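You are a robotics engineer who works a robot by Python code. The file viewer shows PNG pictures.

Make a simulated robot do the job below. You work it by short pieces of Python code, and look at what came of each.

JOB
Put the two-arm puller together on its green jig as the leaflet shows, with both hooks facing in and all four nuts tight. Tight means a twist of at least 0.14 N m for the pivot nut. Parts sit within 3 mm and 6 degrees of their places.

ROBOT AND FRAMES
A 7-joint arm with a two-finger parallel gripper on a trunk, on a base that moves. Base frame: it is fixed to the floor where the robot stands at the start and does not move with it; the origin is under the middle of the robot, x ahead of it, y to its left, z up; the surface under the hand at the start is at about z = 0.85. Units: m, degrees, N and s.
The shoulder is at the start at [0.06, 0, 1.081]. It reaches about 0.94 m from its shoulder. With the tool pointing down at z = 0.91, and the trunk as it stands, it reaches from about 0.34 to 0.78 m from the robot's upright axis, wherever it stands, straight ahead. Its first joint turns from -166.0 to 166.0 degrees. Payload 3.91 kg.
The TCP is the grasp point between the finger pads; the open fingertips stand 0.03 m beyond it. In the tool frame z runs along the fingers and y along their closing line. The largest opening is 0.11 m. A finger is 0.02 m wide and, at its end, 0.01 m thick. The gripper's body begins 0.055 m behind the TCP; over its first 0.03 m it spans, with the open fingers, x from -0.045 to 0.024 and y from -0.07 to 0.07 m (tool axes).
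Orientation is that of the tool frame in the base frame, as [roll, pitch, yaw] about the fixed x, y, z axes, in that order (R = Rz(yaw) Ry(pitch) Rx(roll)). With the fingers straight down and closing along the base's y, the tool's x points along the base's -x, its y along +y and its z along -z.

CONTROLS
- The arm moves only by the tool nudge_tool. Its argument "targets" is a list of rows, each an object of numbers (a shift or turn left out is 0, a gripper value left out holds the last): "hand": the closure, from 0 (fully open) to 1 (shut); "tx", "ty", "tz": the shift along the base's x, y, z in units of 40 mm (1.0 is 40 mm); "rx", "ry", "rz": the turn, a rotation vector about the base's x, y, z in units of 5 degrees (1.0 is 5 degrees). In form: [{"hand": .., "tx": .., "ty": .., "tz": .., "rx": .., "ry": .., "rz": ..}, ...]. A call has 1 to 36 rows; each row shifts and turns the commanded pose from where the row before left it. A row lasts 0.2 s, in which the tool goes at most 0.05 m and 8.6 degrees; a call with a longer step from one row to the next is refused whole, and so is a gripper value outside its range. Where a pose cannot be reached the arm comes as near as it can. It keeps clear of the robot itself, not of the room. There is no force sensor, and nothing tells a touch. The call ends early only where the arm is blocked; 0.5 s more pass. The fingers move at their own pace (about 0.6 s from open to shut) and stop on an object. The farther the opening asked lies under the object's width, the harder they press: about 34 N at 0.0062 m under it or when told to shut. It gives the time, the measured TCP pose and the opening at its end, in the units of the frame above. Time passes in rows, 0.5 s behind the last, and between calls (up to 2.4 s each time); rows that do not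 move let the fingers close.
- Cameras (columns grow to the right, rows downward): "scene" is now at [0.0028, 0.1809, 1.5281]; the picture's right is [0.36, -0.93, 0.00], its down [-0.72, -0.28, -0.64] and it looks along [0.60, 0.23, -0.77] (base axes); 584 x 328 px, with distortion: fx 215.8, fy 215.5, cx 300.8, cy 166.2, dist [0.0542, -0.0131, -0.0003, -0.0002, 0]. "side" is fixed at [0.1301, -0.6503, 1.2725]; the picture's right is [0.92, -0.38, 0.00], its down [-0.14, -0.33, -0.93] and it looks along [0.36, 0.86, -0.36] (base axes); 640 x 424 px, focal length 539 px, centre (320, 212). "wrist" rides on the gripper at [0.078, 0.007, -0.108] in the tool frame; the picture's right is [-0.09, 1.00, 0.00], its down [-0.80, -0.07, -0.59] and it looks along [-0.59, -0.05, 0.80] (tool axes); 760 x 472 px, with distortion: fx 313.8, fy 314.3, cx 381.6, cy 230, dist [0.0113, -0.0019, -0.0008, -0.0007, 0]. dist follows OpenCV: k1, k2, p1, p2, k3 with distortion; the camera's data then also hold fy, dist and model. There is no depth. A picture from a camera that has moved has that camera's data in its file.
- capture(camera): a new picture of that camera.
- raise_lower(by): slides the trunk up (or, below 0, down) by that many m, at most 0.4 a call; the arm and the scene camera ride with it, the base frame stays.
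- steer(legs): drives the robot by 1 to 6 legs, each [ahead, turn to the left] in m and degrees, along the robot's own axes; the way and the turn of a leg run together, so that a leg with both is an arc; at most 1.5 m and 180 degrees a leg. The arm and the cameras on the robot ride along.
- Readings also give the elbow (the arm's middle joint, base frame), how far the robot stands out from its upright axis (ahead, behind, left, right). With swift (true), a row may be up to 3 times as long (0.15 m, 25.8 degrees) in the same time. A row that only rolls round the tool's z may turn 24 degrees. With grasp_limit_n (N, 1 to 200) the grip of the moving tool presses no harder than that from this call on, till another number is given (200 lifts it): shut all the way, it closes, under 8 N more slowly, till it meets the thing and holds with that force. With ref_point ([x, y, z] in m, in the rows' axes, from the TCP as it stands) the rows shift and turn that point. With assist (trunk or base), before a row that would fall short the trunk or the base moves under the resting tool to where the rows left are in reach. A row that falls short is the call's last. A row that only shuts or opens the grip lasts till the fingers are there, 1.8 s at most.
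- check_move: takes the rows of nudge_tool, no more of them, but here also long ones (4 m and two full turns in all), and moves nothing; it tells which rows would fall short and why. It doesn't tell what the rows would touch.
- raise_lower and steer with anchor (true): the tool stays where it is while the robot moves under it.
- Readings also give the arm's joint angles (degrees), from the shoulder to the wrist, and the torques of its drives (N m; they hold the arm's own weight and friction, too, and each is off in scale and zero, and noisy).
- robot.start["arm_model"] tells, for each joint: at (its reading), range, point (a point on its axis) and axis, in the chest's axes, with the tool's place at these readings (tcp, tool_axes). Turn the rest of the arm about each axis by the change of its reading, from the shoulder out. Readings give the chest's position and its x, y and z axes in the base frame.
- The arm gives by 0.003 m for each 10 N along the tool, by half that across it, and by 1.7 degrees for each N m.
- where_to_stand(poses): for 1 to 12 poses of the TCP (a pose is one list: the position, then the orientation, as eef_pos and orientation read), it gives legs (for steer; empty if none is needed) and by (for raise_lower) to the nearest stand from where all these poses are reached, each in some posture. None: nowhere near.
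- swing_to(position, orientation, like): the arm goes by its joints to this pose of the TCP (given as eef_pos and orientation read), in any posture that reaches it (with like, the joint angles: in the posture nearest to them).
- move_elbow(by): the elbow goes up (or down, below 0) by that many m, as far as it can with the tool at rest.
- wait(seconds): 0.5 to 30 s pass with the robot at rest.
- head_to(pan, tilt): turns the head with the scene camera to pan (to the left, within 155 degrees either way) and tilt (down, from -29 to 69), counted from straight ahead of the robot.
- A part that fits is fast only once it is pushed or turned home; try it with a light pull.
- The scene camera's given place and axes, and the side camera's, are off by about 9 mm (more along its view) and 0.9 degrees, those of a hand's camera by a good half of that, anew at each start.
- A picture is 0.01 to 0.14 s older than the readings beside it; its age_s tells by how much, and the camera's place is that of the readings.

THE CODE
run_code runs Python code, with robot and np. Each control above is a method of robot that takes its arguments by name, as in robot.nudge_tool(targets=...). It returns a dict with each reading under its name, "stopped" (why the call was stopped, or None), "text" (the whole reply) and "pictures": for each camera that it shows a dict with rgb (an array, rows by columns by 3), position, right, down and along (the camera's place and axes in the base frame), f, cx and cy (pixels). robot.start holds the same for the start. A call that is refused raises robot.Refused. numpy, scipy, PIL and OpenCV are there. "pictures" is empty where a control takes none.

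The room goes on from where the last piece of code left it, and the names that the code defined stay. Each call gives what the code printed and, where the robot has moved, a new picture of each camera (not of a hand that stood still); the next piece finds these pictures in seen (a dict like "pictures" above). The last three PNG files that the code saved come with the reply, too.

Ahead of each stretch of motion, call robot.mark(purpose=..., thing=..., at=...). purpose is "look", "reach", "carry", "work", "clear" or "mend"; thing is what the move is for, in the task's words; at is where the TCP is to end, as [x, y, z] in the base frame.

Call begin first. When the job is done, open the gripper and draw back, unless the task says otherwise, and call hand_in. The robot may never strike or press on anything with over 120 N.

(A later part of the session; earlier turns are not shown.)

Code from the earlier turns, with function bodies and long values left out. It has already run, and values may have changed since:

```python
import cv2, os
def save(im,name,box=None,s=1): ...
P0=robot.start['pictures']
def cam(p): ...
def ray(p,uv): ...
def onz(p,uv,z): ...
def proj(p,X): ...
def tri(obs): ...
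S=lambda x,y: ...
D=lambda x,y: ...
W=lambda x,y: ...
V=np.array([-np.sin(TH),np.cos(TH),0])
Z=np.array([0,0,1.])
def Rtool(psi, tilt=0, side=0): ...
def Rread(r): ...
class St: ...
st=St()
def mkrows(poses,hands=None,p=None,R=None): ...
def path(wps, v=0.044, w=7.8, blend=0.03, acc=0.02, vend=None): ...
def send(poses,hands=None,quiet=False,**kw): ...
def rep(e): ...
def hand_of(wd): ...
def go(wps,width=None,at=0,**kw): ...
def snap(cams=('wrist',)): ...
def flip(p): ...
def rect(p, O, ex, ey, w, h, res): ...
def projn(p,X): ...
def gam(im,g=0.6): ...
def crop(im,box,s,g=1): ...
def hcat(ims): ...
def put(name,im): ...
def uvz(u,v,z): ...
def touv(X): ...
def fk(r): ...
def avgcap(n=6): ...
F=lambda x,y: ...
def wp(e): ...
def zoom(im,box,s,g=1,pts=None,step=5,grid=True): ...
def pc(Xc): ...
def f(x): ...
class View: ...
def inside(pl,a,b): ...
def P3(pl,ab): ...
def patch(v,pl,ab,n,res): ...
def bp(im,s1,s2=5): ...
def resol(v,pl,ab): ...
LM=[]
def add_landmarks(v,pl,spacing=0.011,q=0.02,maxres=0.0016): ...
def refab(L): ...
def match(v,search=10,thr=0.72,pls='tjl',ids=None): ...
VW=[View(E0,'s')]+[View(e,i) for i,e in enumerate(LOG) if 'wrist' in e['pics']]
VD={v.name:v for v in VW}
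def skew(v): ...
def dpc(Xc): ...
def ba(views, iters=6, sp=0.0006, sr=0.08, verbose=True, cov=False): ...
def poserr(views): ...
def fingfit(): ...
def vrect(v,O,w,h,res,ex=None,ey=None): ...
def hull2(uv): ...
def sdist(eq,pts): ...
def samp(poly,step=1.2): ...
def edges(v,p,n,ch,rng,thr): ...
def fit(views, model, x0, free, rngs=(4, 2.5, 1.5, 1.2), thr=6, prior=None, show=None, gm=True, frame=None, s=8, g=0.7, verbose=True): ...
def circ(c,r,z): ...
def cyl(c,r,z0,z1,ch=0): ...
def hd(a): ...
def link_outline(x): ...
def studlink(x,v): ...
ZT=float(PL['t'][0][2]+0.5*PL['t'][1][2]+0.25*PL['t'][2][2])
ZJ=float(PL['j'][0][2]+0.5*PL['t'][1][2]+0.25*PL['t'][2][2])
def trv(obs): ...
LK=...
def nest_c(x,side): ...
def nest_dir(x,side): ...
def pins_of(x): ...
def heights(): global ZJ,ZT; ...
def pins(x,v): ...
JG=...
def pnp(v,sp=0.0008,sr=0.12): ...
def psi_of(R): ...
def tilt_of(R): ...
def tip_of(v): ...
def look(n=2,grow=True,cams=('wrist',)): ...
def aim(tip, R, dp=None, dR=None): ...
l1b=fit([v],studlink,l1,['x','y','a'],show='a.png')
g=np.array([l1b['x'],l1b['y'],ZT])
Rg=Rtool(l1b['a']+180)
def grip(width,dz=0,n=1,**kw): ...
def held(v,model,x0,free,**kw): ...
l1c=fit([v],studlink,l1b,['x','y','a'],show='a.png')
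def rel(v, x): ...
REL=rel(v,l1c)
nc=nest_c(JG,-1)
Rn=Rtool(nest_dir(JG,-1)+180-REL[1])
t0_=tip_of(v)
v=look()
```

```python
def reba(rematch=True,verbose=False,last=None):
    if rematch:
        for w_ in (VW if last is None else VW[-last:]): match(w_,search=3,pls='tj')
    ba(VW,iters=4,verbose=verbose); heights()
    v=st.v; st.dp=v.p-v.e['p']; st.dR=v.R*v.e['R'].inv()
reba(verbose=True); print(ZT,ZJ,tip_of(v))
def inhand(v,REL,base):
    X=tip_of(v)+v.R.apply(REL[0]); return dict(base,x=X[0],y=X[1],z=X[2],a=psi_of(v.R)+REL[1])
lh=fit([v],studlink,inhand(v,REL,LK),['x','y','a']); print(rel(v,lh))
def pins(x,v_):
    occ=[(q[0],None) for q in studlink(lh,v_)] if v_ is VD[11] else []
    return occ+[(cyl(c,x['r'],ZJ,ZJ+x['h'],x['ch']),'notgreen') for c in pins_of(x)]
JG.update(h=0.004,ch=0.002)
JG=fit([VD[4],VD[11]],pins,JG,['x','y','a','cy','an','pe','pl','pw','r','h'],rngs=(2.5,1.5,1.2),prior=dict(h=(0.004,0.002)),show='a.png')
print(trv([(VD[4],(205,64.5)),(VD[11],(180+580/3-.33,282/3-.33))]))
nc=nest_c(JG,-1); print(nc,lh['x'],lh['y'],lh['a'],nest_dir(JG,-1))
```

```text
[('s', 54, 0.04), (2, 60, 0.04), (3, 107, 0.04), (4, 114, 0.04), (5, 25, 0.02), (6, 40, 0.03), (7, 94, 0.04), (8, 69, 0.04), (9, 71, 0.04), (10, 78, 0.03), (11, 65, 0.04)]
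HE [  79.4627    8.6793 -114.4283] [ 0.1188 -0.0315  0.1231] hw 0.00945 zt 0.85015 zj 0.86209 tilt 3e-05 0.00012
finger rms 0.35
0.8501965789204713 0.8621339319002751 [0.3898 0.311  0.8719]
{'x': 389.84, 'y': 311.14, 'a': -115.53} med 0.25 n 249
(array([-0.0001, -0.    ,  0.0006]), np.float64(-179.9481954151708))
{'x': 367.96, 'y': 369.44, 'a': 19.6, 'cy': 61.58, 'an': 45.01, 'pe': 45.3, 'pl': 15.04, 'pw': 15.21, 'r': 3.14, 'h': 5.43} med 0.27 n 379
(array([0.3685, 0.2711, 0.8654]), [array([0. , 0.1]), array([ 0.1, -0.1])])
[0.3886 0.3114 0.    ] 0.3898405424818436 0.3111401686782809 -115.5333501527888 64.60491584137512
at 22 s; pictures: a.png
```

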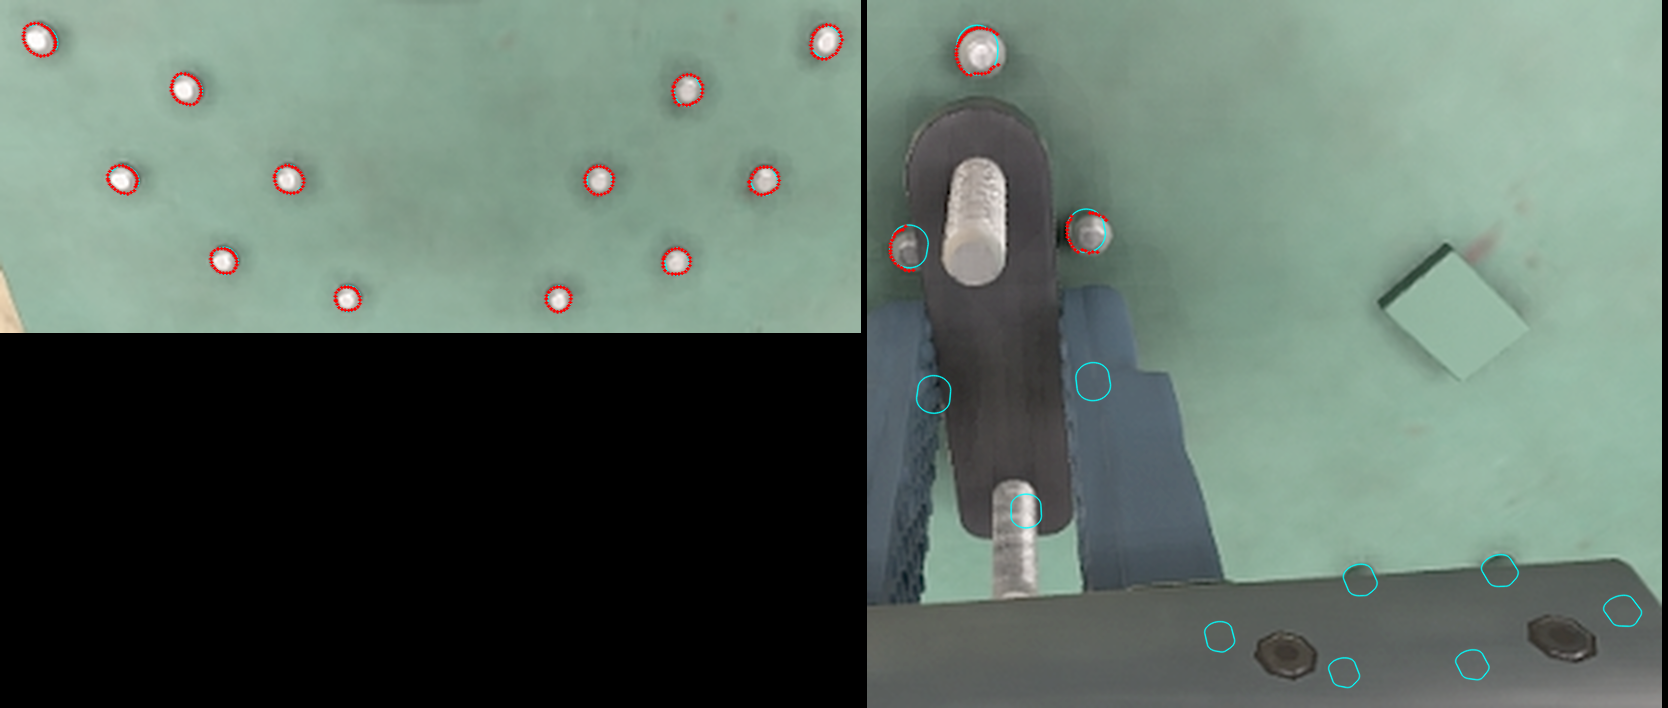

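```python
J2=dict(JG,r=0.0035,h=0.004,ch=0.0018)
Ja=fit([VD[11]],pins,J2,['x','y','r'],rngs=(3,2.5,1.5,1.2),show='a.png'); print(nest_c(Ja,-1))
Jb=fit([VD[4]],pins,J2,['x','y','a','cy','pe','pl','pw','r'],rngs=(2.5,1.5,1.2)); print(nest_c(Jb,-1))
I=list(VD[11].obs); o=VD[11].u8.copy(); o=cv2.resize(o,None,fx=2,fy=2)
for i in I:
    if LM[i]['n']>1:
        q=VD[11].obs[i][0]; r_=VD[11].proj(P3(LM[i]['pl'],LM[i]['ab']))-q
        cv2.circle(o,(int(q[0]*2),int(q[1]*2)),4,(255,0,0) if LM[i]['pl']=='t' else (255,255,0),1); cv2.line(o,(int(q[0]*2),int(q[1]*2)),(int(q[0]*2+r_[0]*60),int(q[1]*2+r_[1]*60)),(0,0,255),2)
put('b.png',o)
```

```text
{'x': 367.8, 'y': 370.39, 'r': 3.63} med 0.34 n 101
[0.3885 0.3124 0.    ]
{'x': 368.18, 'y': 369.34, 'a': 19.6, 'cy': 61.83, 'pe': 45.53, 'pl': 15.16, 'pw': 15.27, 'r': 3.31} med 0.16 n 302
[0.3889 0.3111 0.    ]
at 22 s; pictures: a.png, b.png
```

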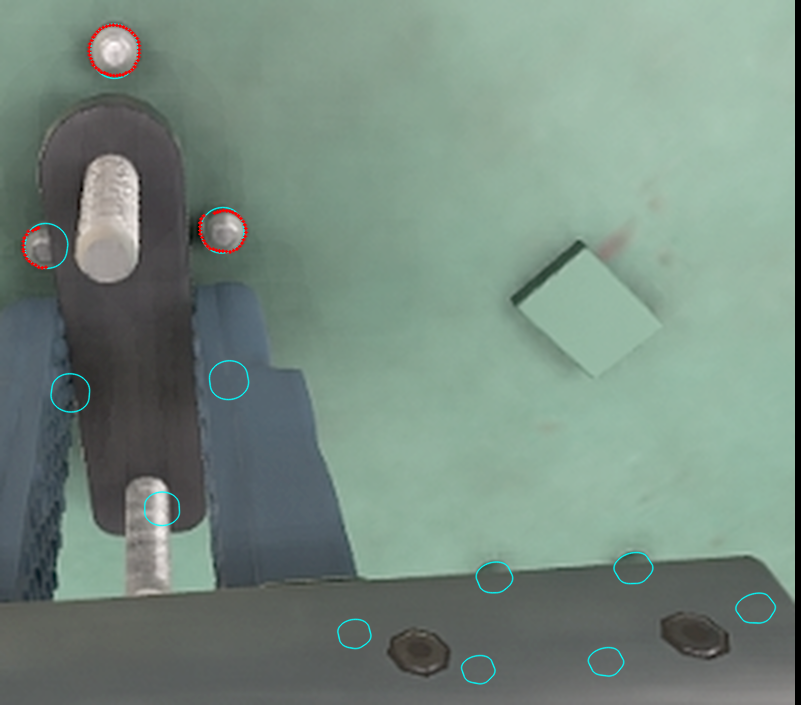

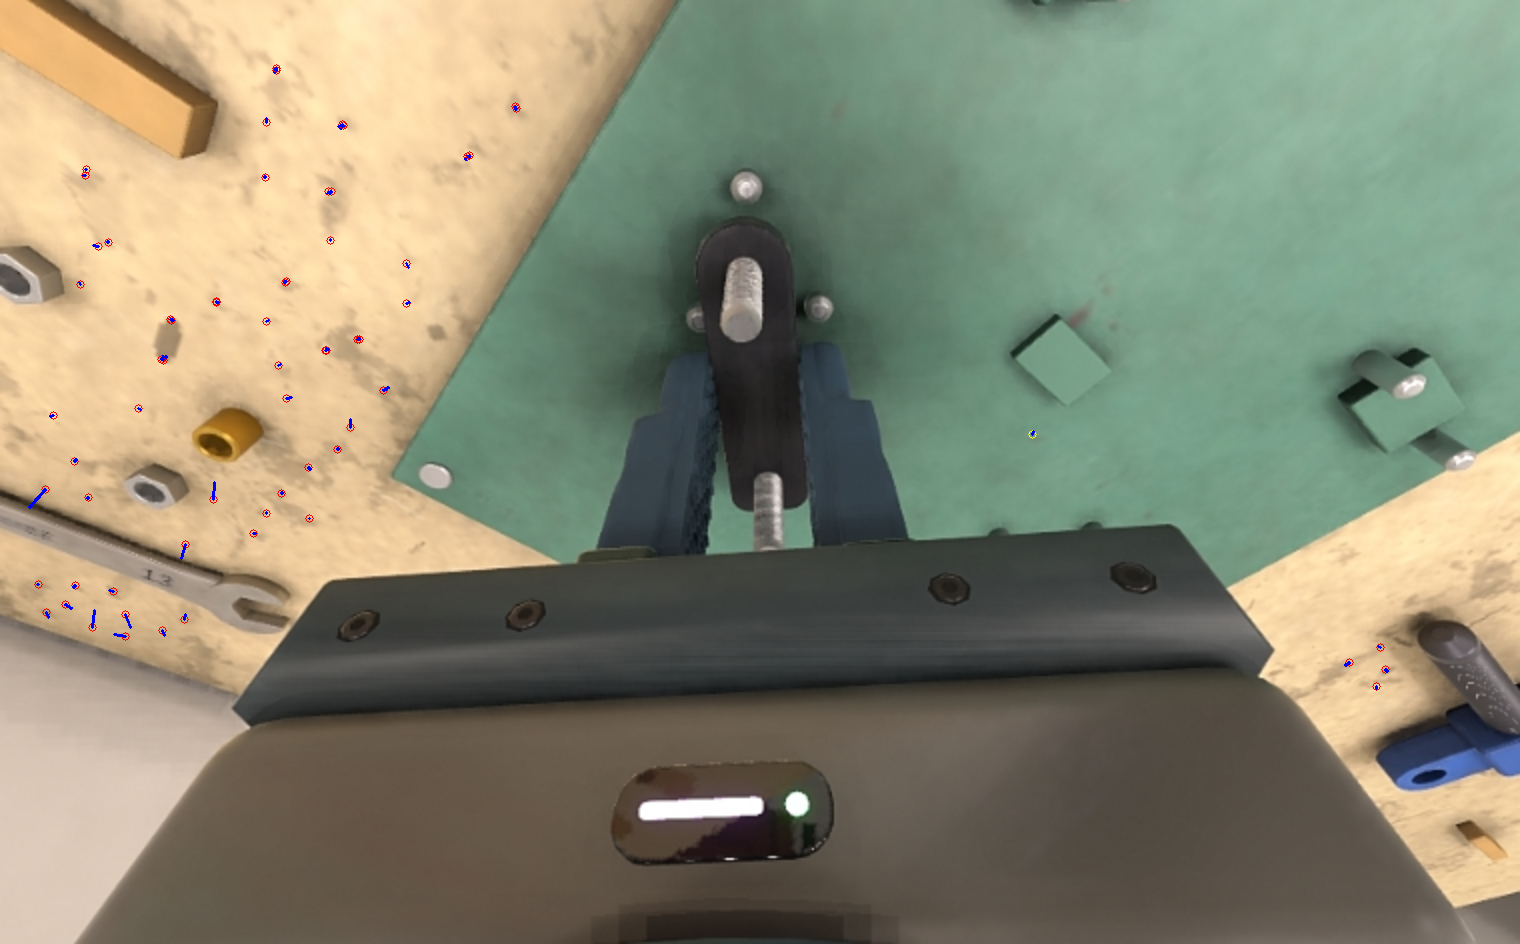

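```python
PP=pins_of(JG)
def onepin(ch):
    def m(x,v_):
        occ=[(q[0],None) for q in studlink(lh,v_)] if v_ is VD[11] else []
        return occ+[(cyl((x['x'],x['y']),x['r'],x['z'],x['z']+x['h'],x['ch']),ch)]
    return m
ims=[]
for k in (7,10,11):
    x0=dict(x=PP[k][0],y=PP[k][1],r=0.0035,h=0.0035,ch=0.0018,z=ZJ)
    print(k,PP[k][:2]*1000)
    for vv in ([VD[4]],[VD[11]]):
        x=fit(vv,onepin('notgreen'),x0,['x','y','r'],rngs=(3,2.5,1.5,1.2),s=14); ims.append(x['_im'])
    x=fit([VD[4],VD[11]],onepin('notgreen'),x0,['x','y','r','z'],rngs=(3,2.5,1.5,1.2))
put('a.png',hcat(ims))
put('b.png',hcat([zoom(VD[11].u8,(360,80,388,108),25),zoom(VD[4].u8,(191,50,219,78),25)]))
```

```text
7 [369.1854 270.5082]
{'x': 369.53, 'y': 269.88, 'r': 3.33} med 0.06 n 29
{'x': 369.0, 'y': 271.48, 'r': 3.63} med 0.25 n 45
{'x': 368.68, 'y': 270.93, 'r': 3.45, 'z': 864.72} med 0.27 n 74
10 [368.4224 304.372 ]
{'x': 368.71, 'y': 303.96, 'r': 3.32} med 0.06 n 27
{'x': 367.96, 'y': 305.92, 'r': 3.38} med 0.13 n 33
{'x': 367.7, 'y': 304.75, 'r': 3.33, 'z': 864.99} med 0.14 n 60
11 [395.9067 291.3244]
{'x': 396.31, 'y': 290.71, 'r': 3.34} med 0.09 n 25
{'x': 396.49, 'y': 292.28, 'r': 3.31} med 0.12 n 18
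{'x': 395.48, 'y': 291.52, 'r': 3.39, 'z': 864.51} med 0.12 n 44
at 22 s; pictures: b.png
```

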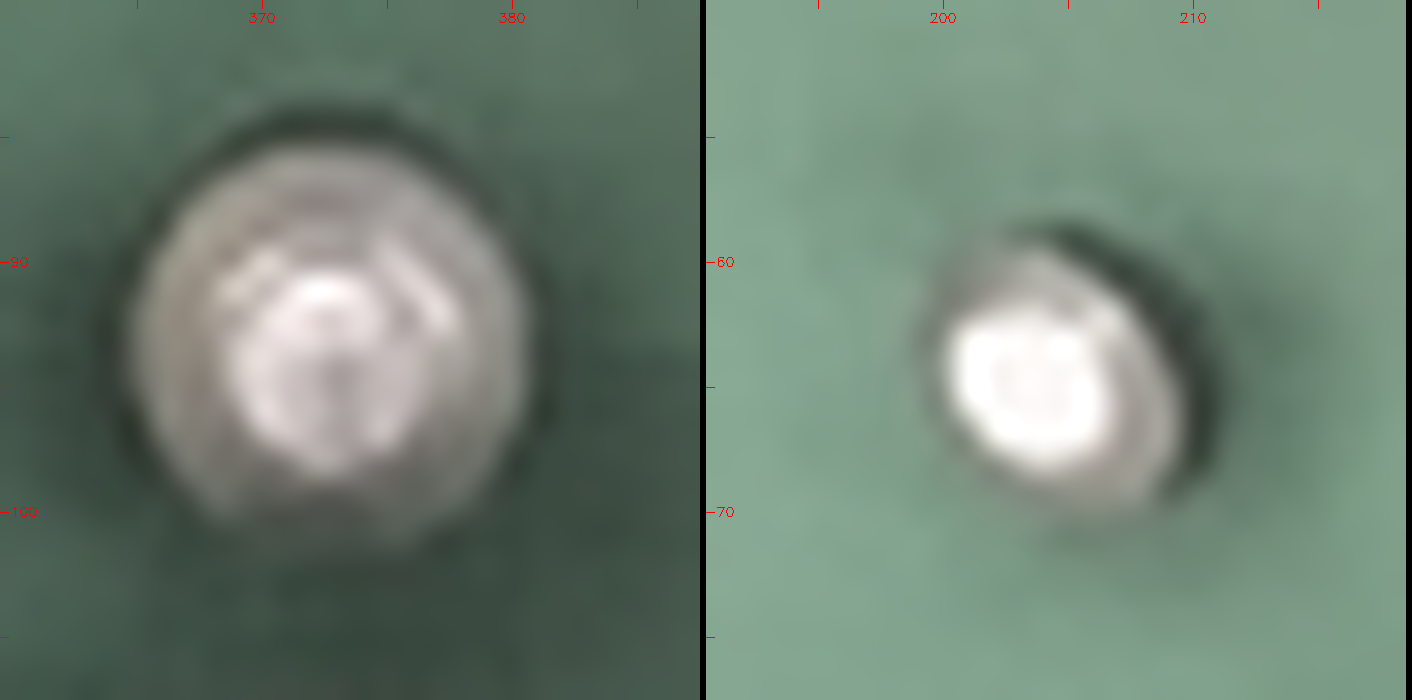

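```python
def pins(x,v_):
    occ=[(q[0],None) for q in studlink(lh,v_)] if v_ is VD[11] else []
    return occ+[(np.vstack([circ(c,x['r'],ZJ+x['h']),circ(c,x['r']-0.0017,ZJ+x['h']+0.0018)]),'notgreen') for c in pins_of(x)]
JG.update(h=0.0035,r=0.0034)
JG=fit([VD[4],VD[11]],pins,JG,['x','y','a','cy','an','pe','pl','pw','r','h'],rngs=(2.5,1.5,1.2))
nc=nest_c(JG,-1); print(nc,lh['x'],lh['y'],lh['a'],nest_dir(JG,-1))
def aim_part(X,a,REL,**kw):
    R=Rtool(a-REL[1]); return aim(np.array(X)-R.apply(REL[0]),R,**kw)
REL=rel(v,lh)
if JG['_rms']<0.2:
    go([aim_part(nc+(ZJ+0.0065)*Z,nest_dir(JG,-1)+180,REL)+(0.004,),aim_part(nc+(ZJ-0.0004)*Z,nest_dir(JG,-1)+180,REL)+(0.003,)])
    v=look(); lh2=fit([v],studlink,inhand(v,REL,LK),['x','y','a'],show='a.png')
```

```text
{'x': 367.47, 'y': 369.41, 'a': 19.57, 'cy': 61.23, 'an': 45.05, 'pe': 45.11, 'pl': 15.0, 'pw': 15.17, 'r': 3.61, 'h': 3.52} med 0.15 n 408
[0.388  0.3117 0.    ] 0.3898405424818436 0.3111401686782809 -115.5333501527888 64.62547140918112
#12 t=23.3 cmd [0.387  0.3109 0.8932] d(mm) [-0.1  1.1 -0.3] dR [ 0.04 -0.09 -0.24] w 0.021 q [-14.9, 38.5, 36.0, 116.0, -37.4, 37.1, 11.4] tq [-0.21, -20.67, 3.41, -4.62, -0.01, -0.1, 0.16] chest [-0.0001, 0.0009, 1.0805]
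view 12 (64, 0.06, array([0.04, 0.03, 0.04])) tip [387.5  311.77 863.04] psi 64.39 tilt [ 0.02 -0.09] off [ 0.48  0.9  -0.  ] [-0.02 -0.14 -0.25] vs read [-0.  -0.2 -0.3]
{'x': 387.57, 'y': 311.86, 'a': -115.56} med 0.23 n 248
at 23 s; pictures: scene, wrist, side, a.png
```

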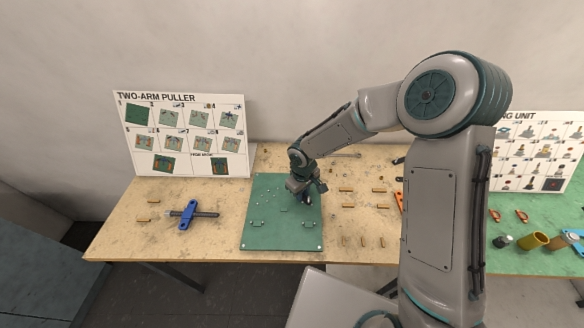

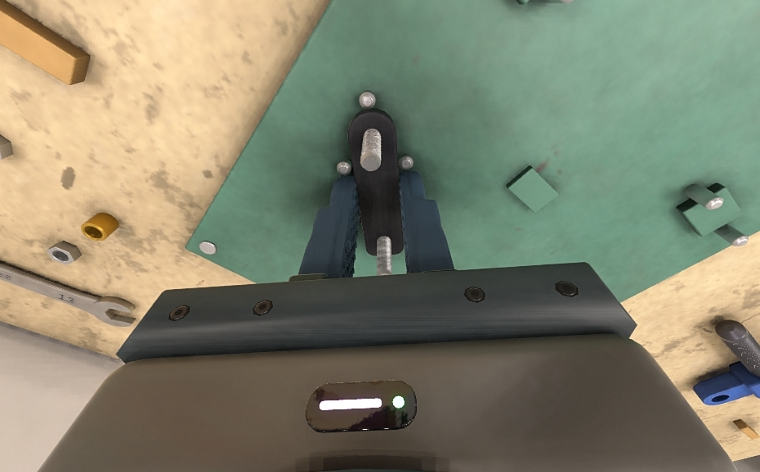

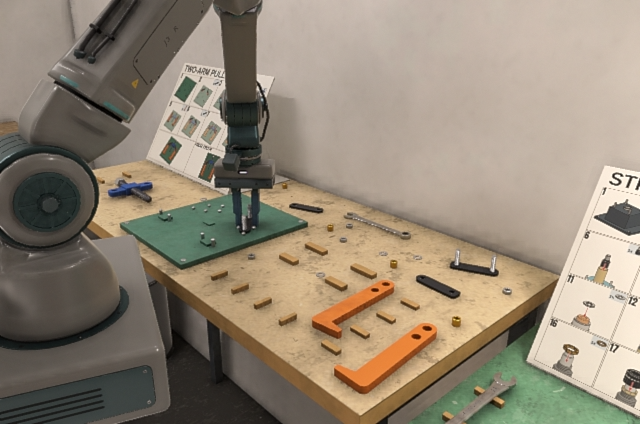

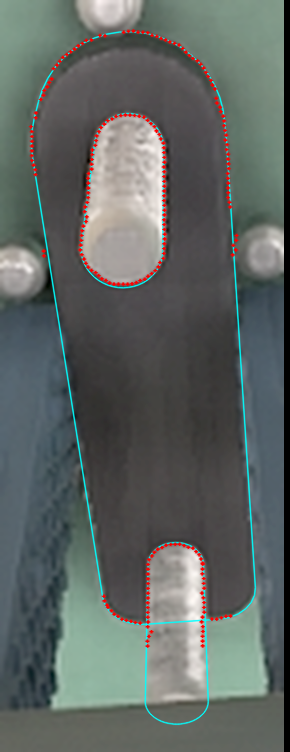

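```python
vs=VD['s']
put('a.png',gam(vrect(vs,uvz(0.56,-0.13,ZT+0.004),0.44,0.30,0.0003),0.9))
put('b.png',zoom(P0['side']['rgb'],(405,240,520,310),12,0.6))
```

```text
at 23 s; pictures: a.png, b.png
```

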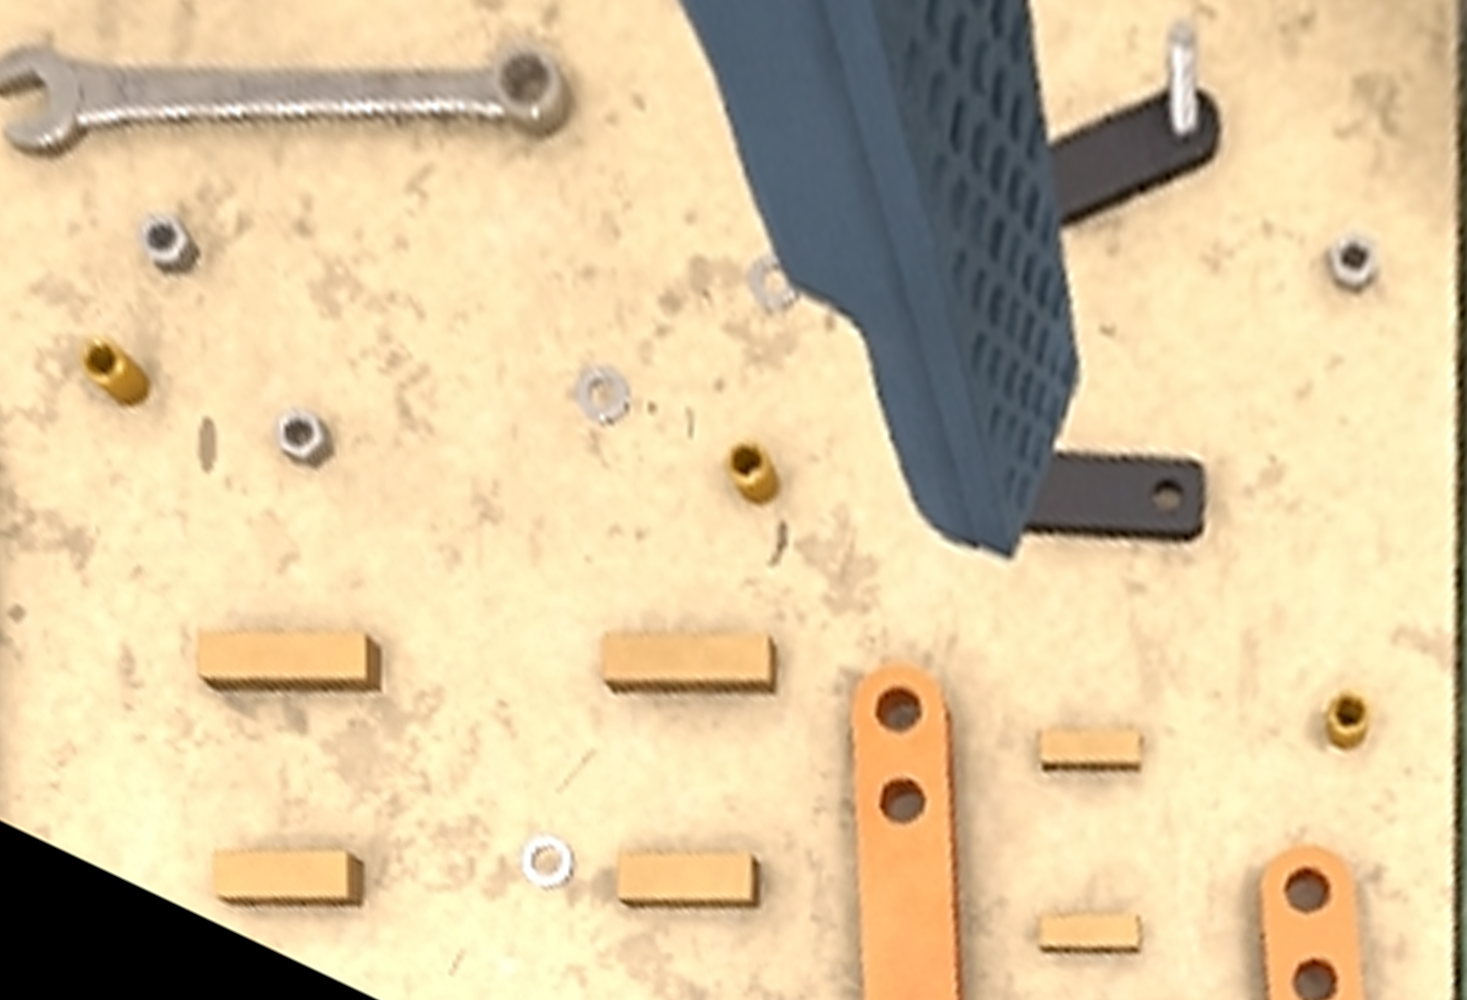

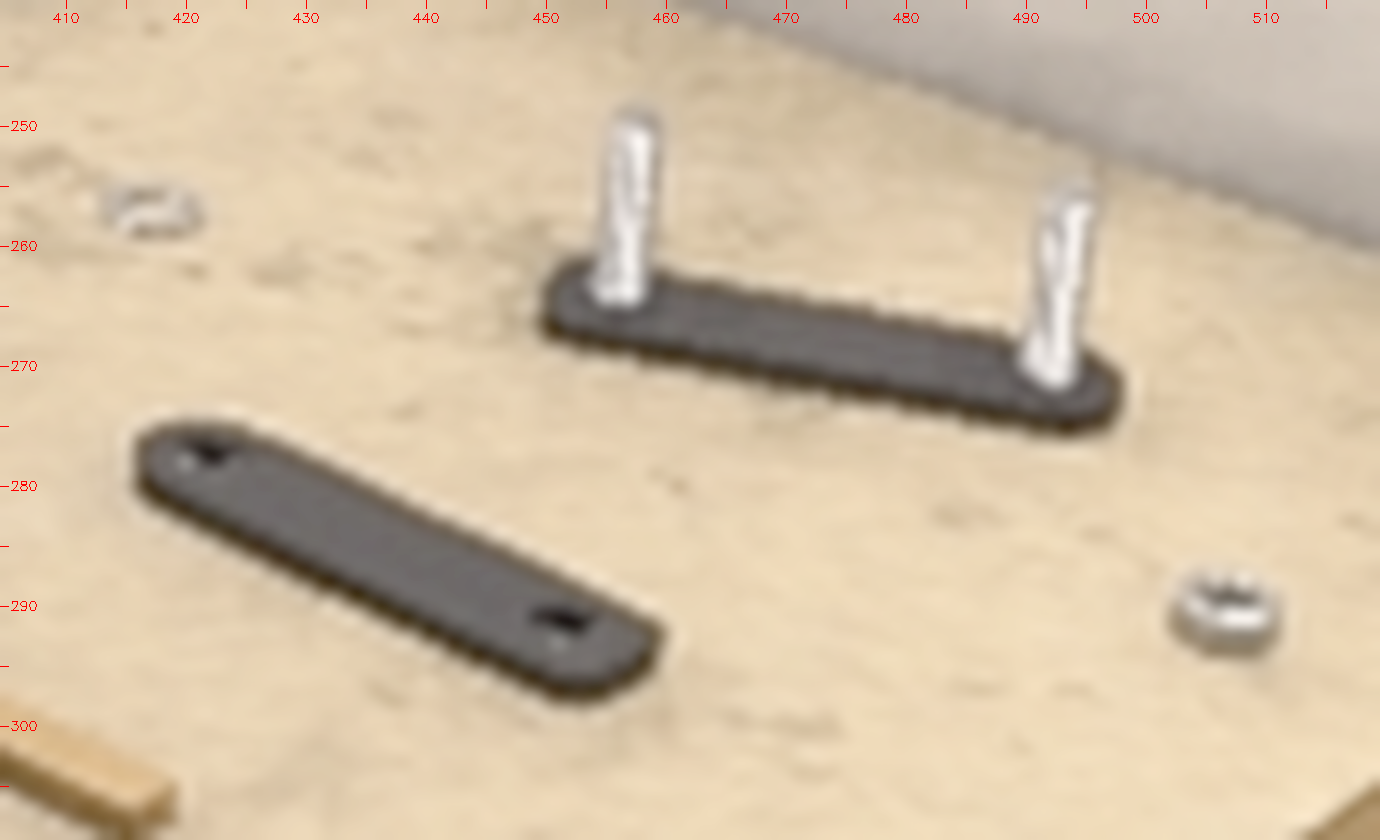

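```python
def release(width=0.034,**kw): return grip(width,**kw)
robot.mark(purpose="clear",thing="link with studs in the right nest",at=list(st.p+0.05*Z))
t0_=tip_of(v); R0_=v.R
release(0.036,quiet=True)
c2=uvz(0.660,-0.2386,ZT); Rg=Rtool(-44.5)
robot.mark(purpose="reach",thing="second link with studs",at=list(c2+0.0307*Z))
go([aim(t0_+0.065*Z,R0_),aim(c2+0.085*Z+0.03*V,Rg),aim(c2+0.06*Z,Rg)],blend=0.025)
v=look()
l2=fit([v],studlink,dict(LK,x=c2[0],y=c2[1],z=ZT,a=-44.5),['x','y','a'],rngs=(8,5,2.5,1.5,1.2),show='a.png')
```

```text
#14 t=28.2 cmd [ 0.7013 -0.0018  0.9404] d(mm) [-0.1 -1.2 -1.7] dR [ 0.26 -0.14  0.24] w 0.036 q [7.4, 51.8, 13.0, 69.3, -11.4, 60.0, 50.5] tq [-0.39, -28.39, 1.33, -7.1, 0.02, -0.13, 0.06] chest [-0.0001, 0.0004, 1.0813]
few landmarks 0
few landmarks 0
view 14 None tip [701.31  -1.63 909.55] psi -44.06 tilt [ 0.32 -0.05] off [-0.04  0.03 -0.65] [ 0.3  -0.2   0.18] vs read [0. 0. 0.]
{'x': 701.53, 'y': -0.69, 'a': -46.24} med 0.17 n 352
at 28 s; pictures: scene, wrist, side, a.png
```

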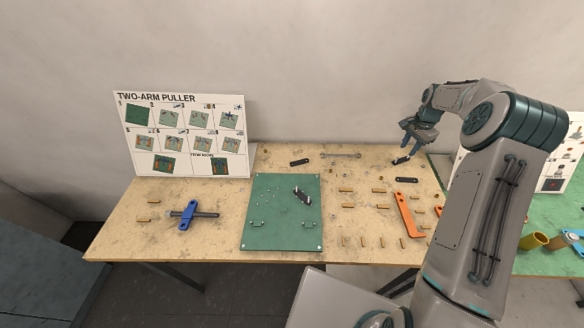

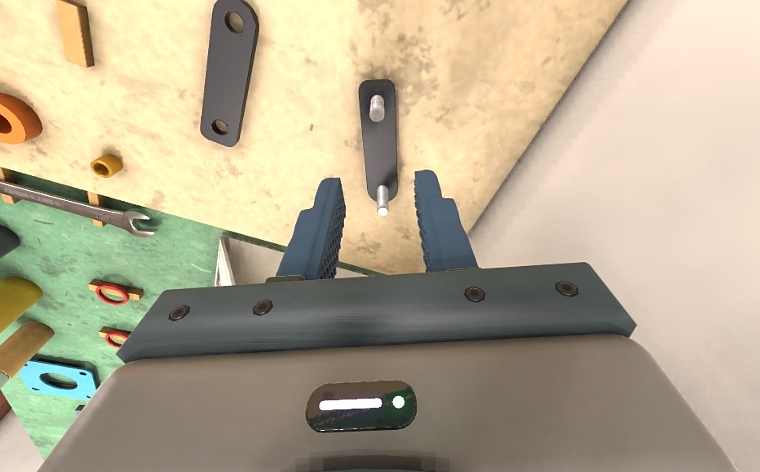

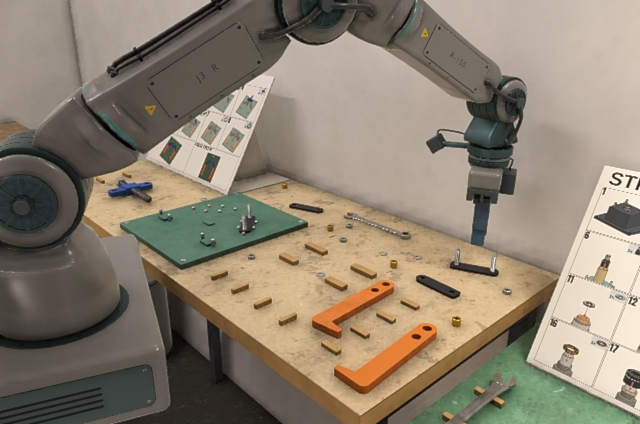

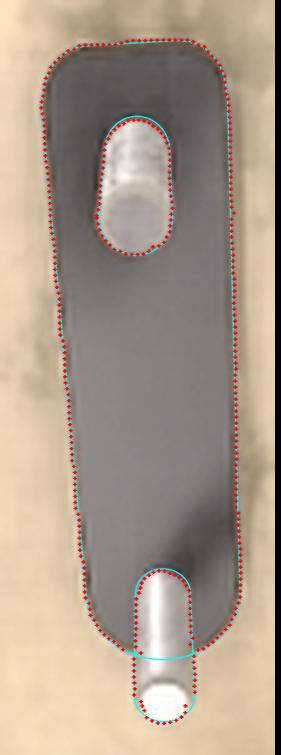

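```python
print(add_landmarks(v,'t')); print(match(VD['s'],search=6,pls='t')); reba(rematch=False,verbose=True); print(tip_of(v),st.dp)
l2=fit([v],studlink,dict(l2,z=ZT),['x','y','a'])
l2z=fit([v],studlink,dict(l2,z=ZT),['x','y','a','z'])
Rg=Rtool(l2['a']); g=np.array([l2['x'],l2['y'],ZT])
go([aim(g+0.04*Z,Rg),aim(g+0.0025*Z,Rg)+(0.02,)])
v=look(); l2=fit([v],studlink,l2,['x','y','a'],show='a.png'); print(rel(v,l2))
```

```text
94
86
[('s', 86, 0.05), (2, 60, 0.04), (3, 107, 0.04), (4, 114, 0.05), (5, 25, 0.02), (6, 40, 0.03), (7, 94, 0.04), (8, 69, 0.04), (9, 71, 0.04), (10, 78, 0.03), (11, 71, 0.04), (12, 68, 0.04), (14, 26, 0.02)]
HE [  79.4398    8.7027 -114.4612] [ 0.1331 -0.041   0.1251] hw 0.00945 zt 0.85014 zj 0.86209 tilt 2e-05 0.00012
finger rms 0.35
[ 0.7011 -0.0012  0.9096] [-0.0002  0.0005 -0.0006]
{'x': 701.29, 'y': -0.23, 'a': -46.25} med 0.17 n 352
{'x': 701.2, 'y': -0.11, 'a': -46.26, 'z': 850.72} med 0.16 n 352
#15 t=29.3 cmd [ 0.7015 -0.0007  0.8835] d(mm) [ 0.5  0.8 -0.1] dR [-0.11  0.13  0.22] w 0.036 q [6.0, 56.6, 11.1, 69.6, -11.7, 55.0, 53.1] tq [-0.8, -28.52, 1.19, -7.03, 0.08, -0.11, 0.14] chest [-0.0001, 0.0004, 1.0813]
view 15 (66, 0.06, array([0.02, 0.02, 0.05])) tip [702.34  -0.38 852.85] psi -46.19 tilt [-0.34  0.21] off [ 0.94  0.52 -0.43] [-0.04  0.05  0.23] vs read [ 0.2 -0.2 -0.6]
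{'x': 701.29, 'y': -0.17, 'a': -46.2} med 0.17 n 416
(array([ 0.0009, -0.0006,  0.0027]), np.float64(-0.01243437783116974))
at 29 s; pictures: scene, wrist, side, a.png
```

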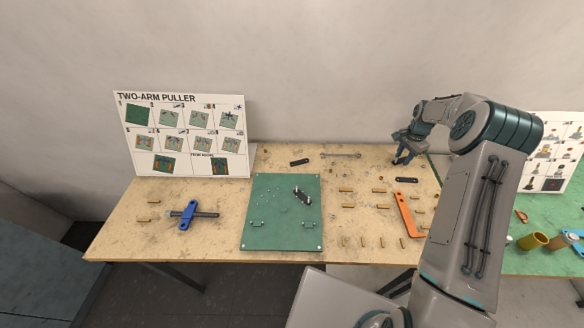

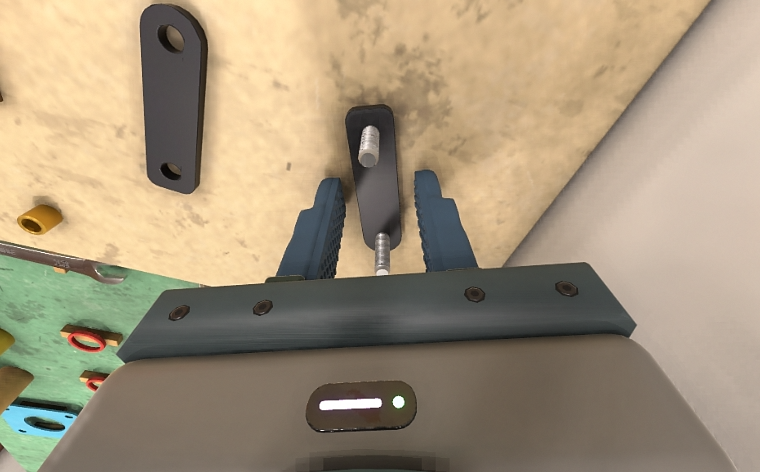

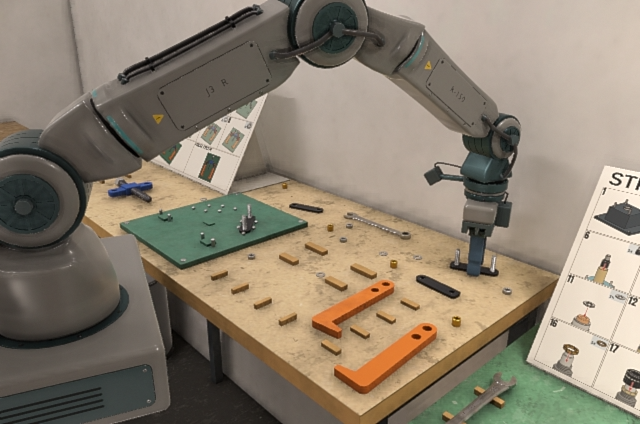

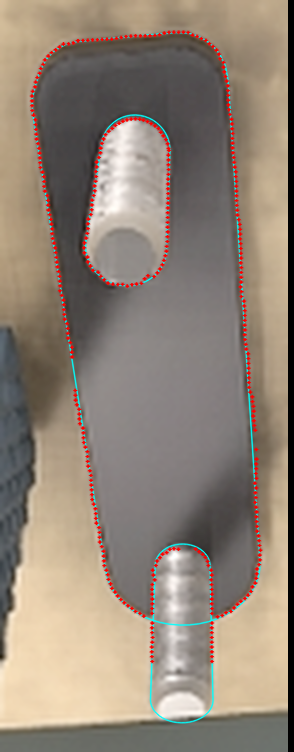

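```python
def settle_close(tip,R,width=0.0,speed=0.003,**kw):
    poses,ss=path([aim(tip,R)+(speed,)]); 
    return send(poses+[poses[-1]]*2,[None]*(len(poses)+1)+[hand_of(width)],**kw)
settle_close(np.array([l2['x'],l2['y'],ZT+0.0007]),Rtool(l2['a']),grasp_limit_n=30)
v=look(); l2=fit([v],studlink,l2,['x','y','a']); REL=rel(v,l2); print(REL)
nc=nest_c(JG,1); an=nest_dir(JG,1)
robot.mark(purpose="carry",thing="second link with studs, to the left nest of the jig",at=[nc[0],nc[1],ZJ+0.0308])
if abs(REL[0][0])<0.001 and v.w>0.018:
    go([aim(tip_of(v)+0.075*Z,v.R),aim_part(nc+(ZJ+0.06)*Z,an,REL),aim_part(nc+(ZJ+0.009)*Z,an,REL)+(0.025,)],blend=0.03)
    v=look(); lh=fit([v],studlink,inhand(v,REL,LK),['x','y','a']); print(rel(v,lh),nc,an)
    def pinsh(x,v_): return [(q[0],None) for q in studlink(lh,v_)]+[(np.vstack([circ(c,x['r'],ZJ+x['h']),circ(c,x['r']-0.0017,ZJ+x['h']+0.0018)]),'notgreen') for c in pins_of(x)[:6]]
    Jn=fit([v],pinsh,JG,['x','y'],rngs=(2,1.5,1.2),show='a.png'); print(nest_c(Jn,1))
```

```text
#16 t=30.6 cmd [ 0.7003 -0.0007  0.8815] d(mm) [-0.9 -0.3 -1. ] dR [ 0.31 -0.17  0.23] w 0.0212 q [6.5, 56.4, 11.4, 70.6, -11.4, 54.0, 52.8] tq [-0.2, -28.12, 1.54, -6.65, 0.13, 0.01, 0.11] chest [-0.0002, 0.0004, 1.0813]
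view 16 (79, 0.07, array([0.02, 0.02, 0.04])) tip [700.84   0.05 850.83] psi -46.20 tilt [ 0.3  -0.16] off [ 0.4   0.58 -0.48] [ 0.27 -0.12  0.23] vs read [ 0.8  0.4 -0. ]
{'x': 701.32, 'y': -0.45, 'a': -46.19} med 0.17 n 286
(array([-0.0007, -0.    ,  0.0006]), np.float64(0.015148842400364515))
#17 t=34.7 cmd [0.3459 0.4268 0.9025] d(mm) [-0.4 -0.1 -1.2] dR [0.35 0.06 0.02] w 0.0214 q [-42.0, 39.7, 18.8, 102.9, -18.1, 40.4, 96.4] tq [-0.14, -23.68, 2.39, -5.58, 0.14, -0.08, 0.07] chest [-0.0008, 0.0003, 1.0801]
view 17 (6, 0.08, array([0.2 , 0.12, 0.27])) tip [345.89 427.91 872.01] psi -25.68 tilt [0.1 0.2] off [ 0.07  1.03 -0.25] [0.37 0.08 0.04] vs read [0.6 0.4 0.5]
{'x': 346.62, 'y': 427.64, 'a': -25.69} med 0.27 n 242
(array([-0.0008,  0.0001,  0.0006]), np.float64(-0.00875157204697885)) [0.347  0.4271 0.    ] -25.47642848723375
{'x': 367.37, 'y': 369.23} med 0.19 n 86
[0.3469 0.4269 0.    ]
at 35 s; pictures: scene, wrist, side, a.png
```

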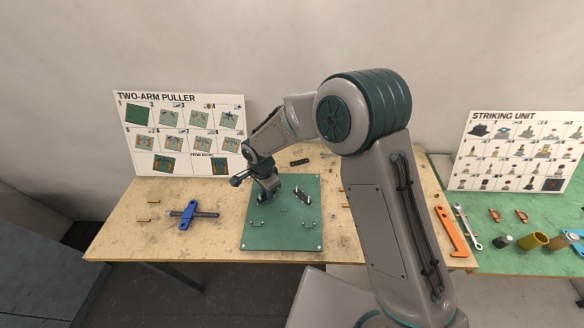

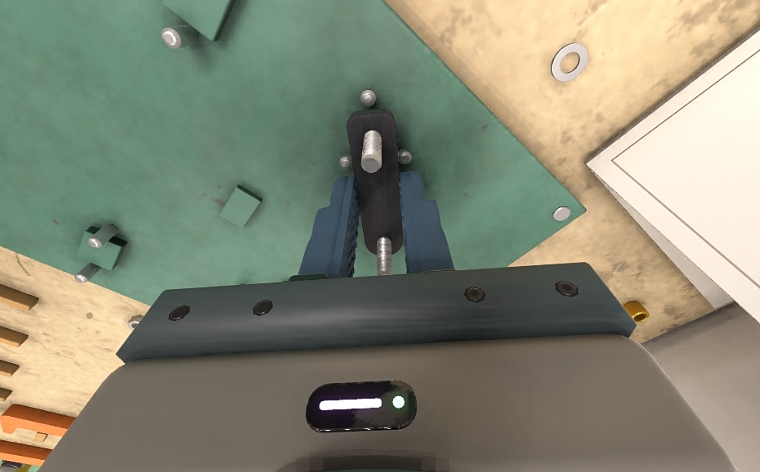

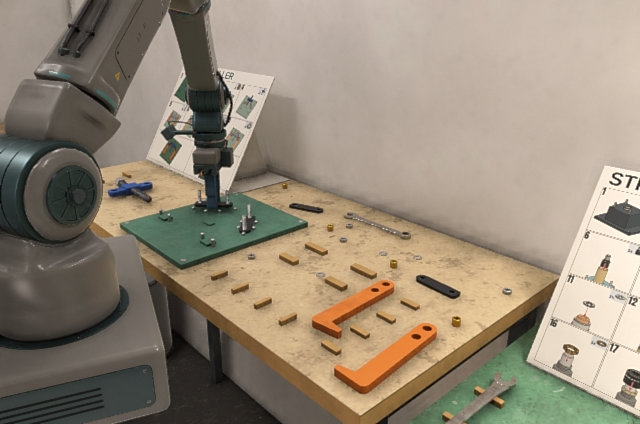

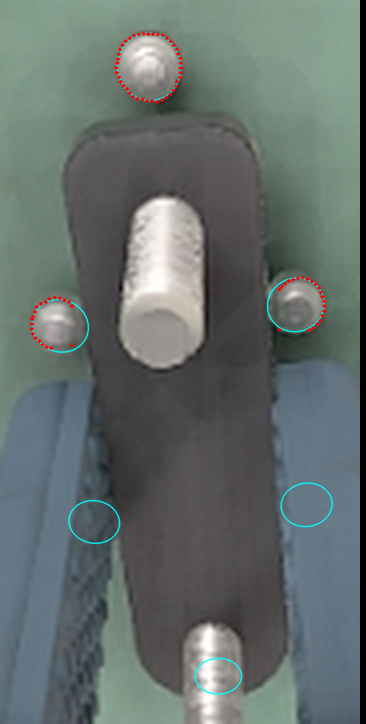

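```python
REL=rel(v,lh); nc=nest_c(Jn,1)
go([aim_part(nc+(ZJ+0.0065)*Z,an,REL)+(0.004,),aim_part(nc+(ZJ-0.0006)*Z,an,REL)+(0.003,)])
v=look(n=6); lh2=fit([v],studlink,inhand(v,REL,LK),['x','y','a']); print(lh2['z']-ZJ)
im=vrect(v,uvz(0.47,0.27,ZJ),0.30,0.24,0.0003).astype(np.float32); g_=np.log(im.mean(-1)+8); hp=cv2.GaussianBlur(g_,(0,0),2)-cv2.GaussianBlur(g_,(0,0),12)
im=vrect(VD[4],uvz(0.47,0.27,ZJ),0.30,0.24,0.0003).astype(np.float32); g_=np.log(im.mean(-1)+8); hp2=cv2.GaussianBlur(g_,(0,0),2)-cv2.GaussianBlur(g_,(0,0),12)
put('a.png',np.clip(128+np.hstack([hp,hp2])*4000,0,255).astype(np.uint8))
```

```text
#18 t=35.9 cmd [0.3461 0.4262 0.8926] d(mm) [-0.9  0.6  0.2] dR [ 0.05  0.12 -0.09] w 0.0214 q [-42.6, 40.6, 18.1, 102.9, -18.6, 39.7, 96.8] tq [-0.32, -22.91, 2.16, -5.94, 0.12, 0.02, 0.12] chest [-0.0008, 0.0003, 1.0802]
view 18 (24, 0.09, array([0.06, 0.06, 0.07])) tip [346.28 426.82 863.07] psi -25.67 tilt [-0.31  0.04] off [0.23 0.83 0.64] [ 0.06  0.12 -0.16] vs read [ 0.4  0.4 -0.3]
{'x': 346.89, 'y': 426.64, 'a': -25.68} med 0.27 n 261
0.00029064779066290125
at 36 s; pictures: scene, wrist, side, a.png
```

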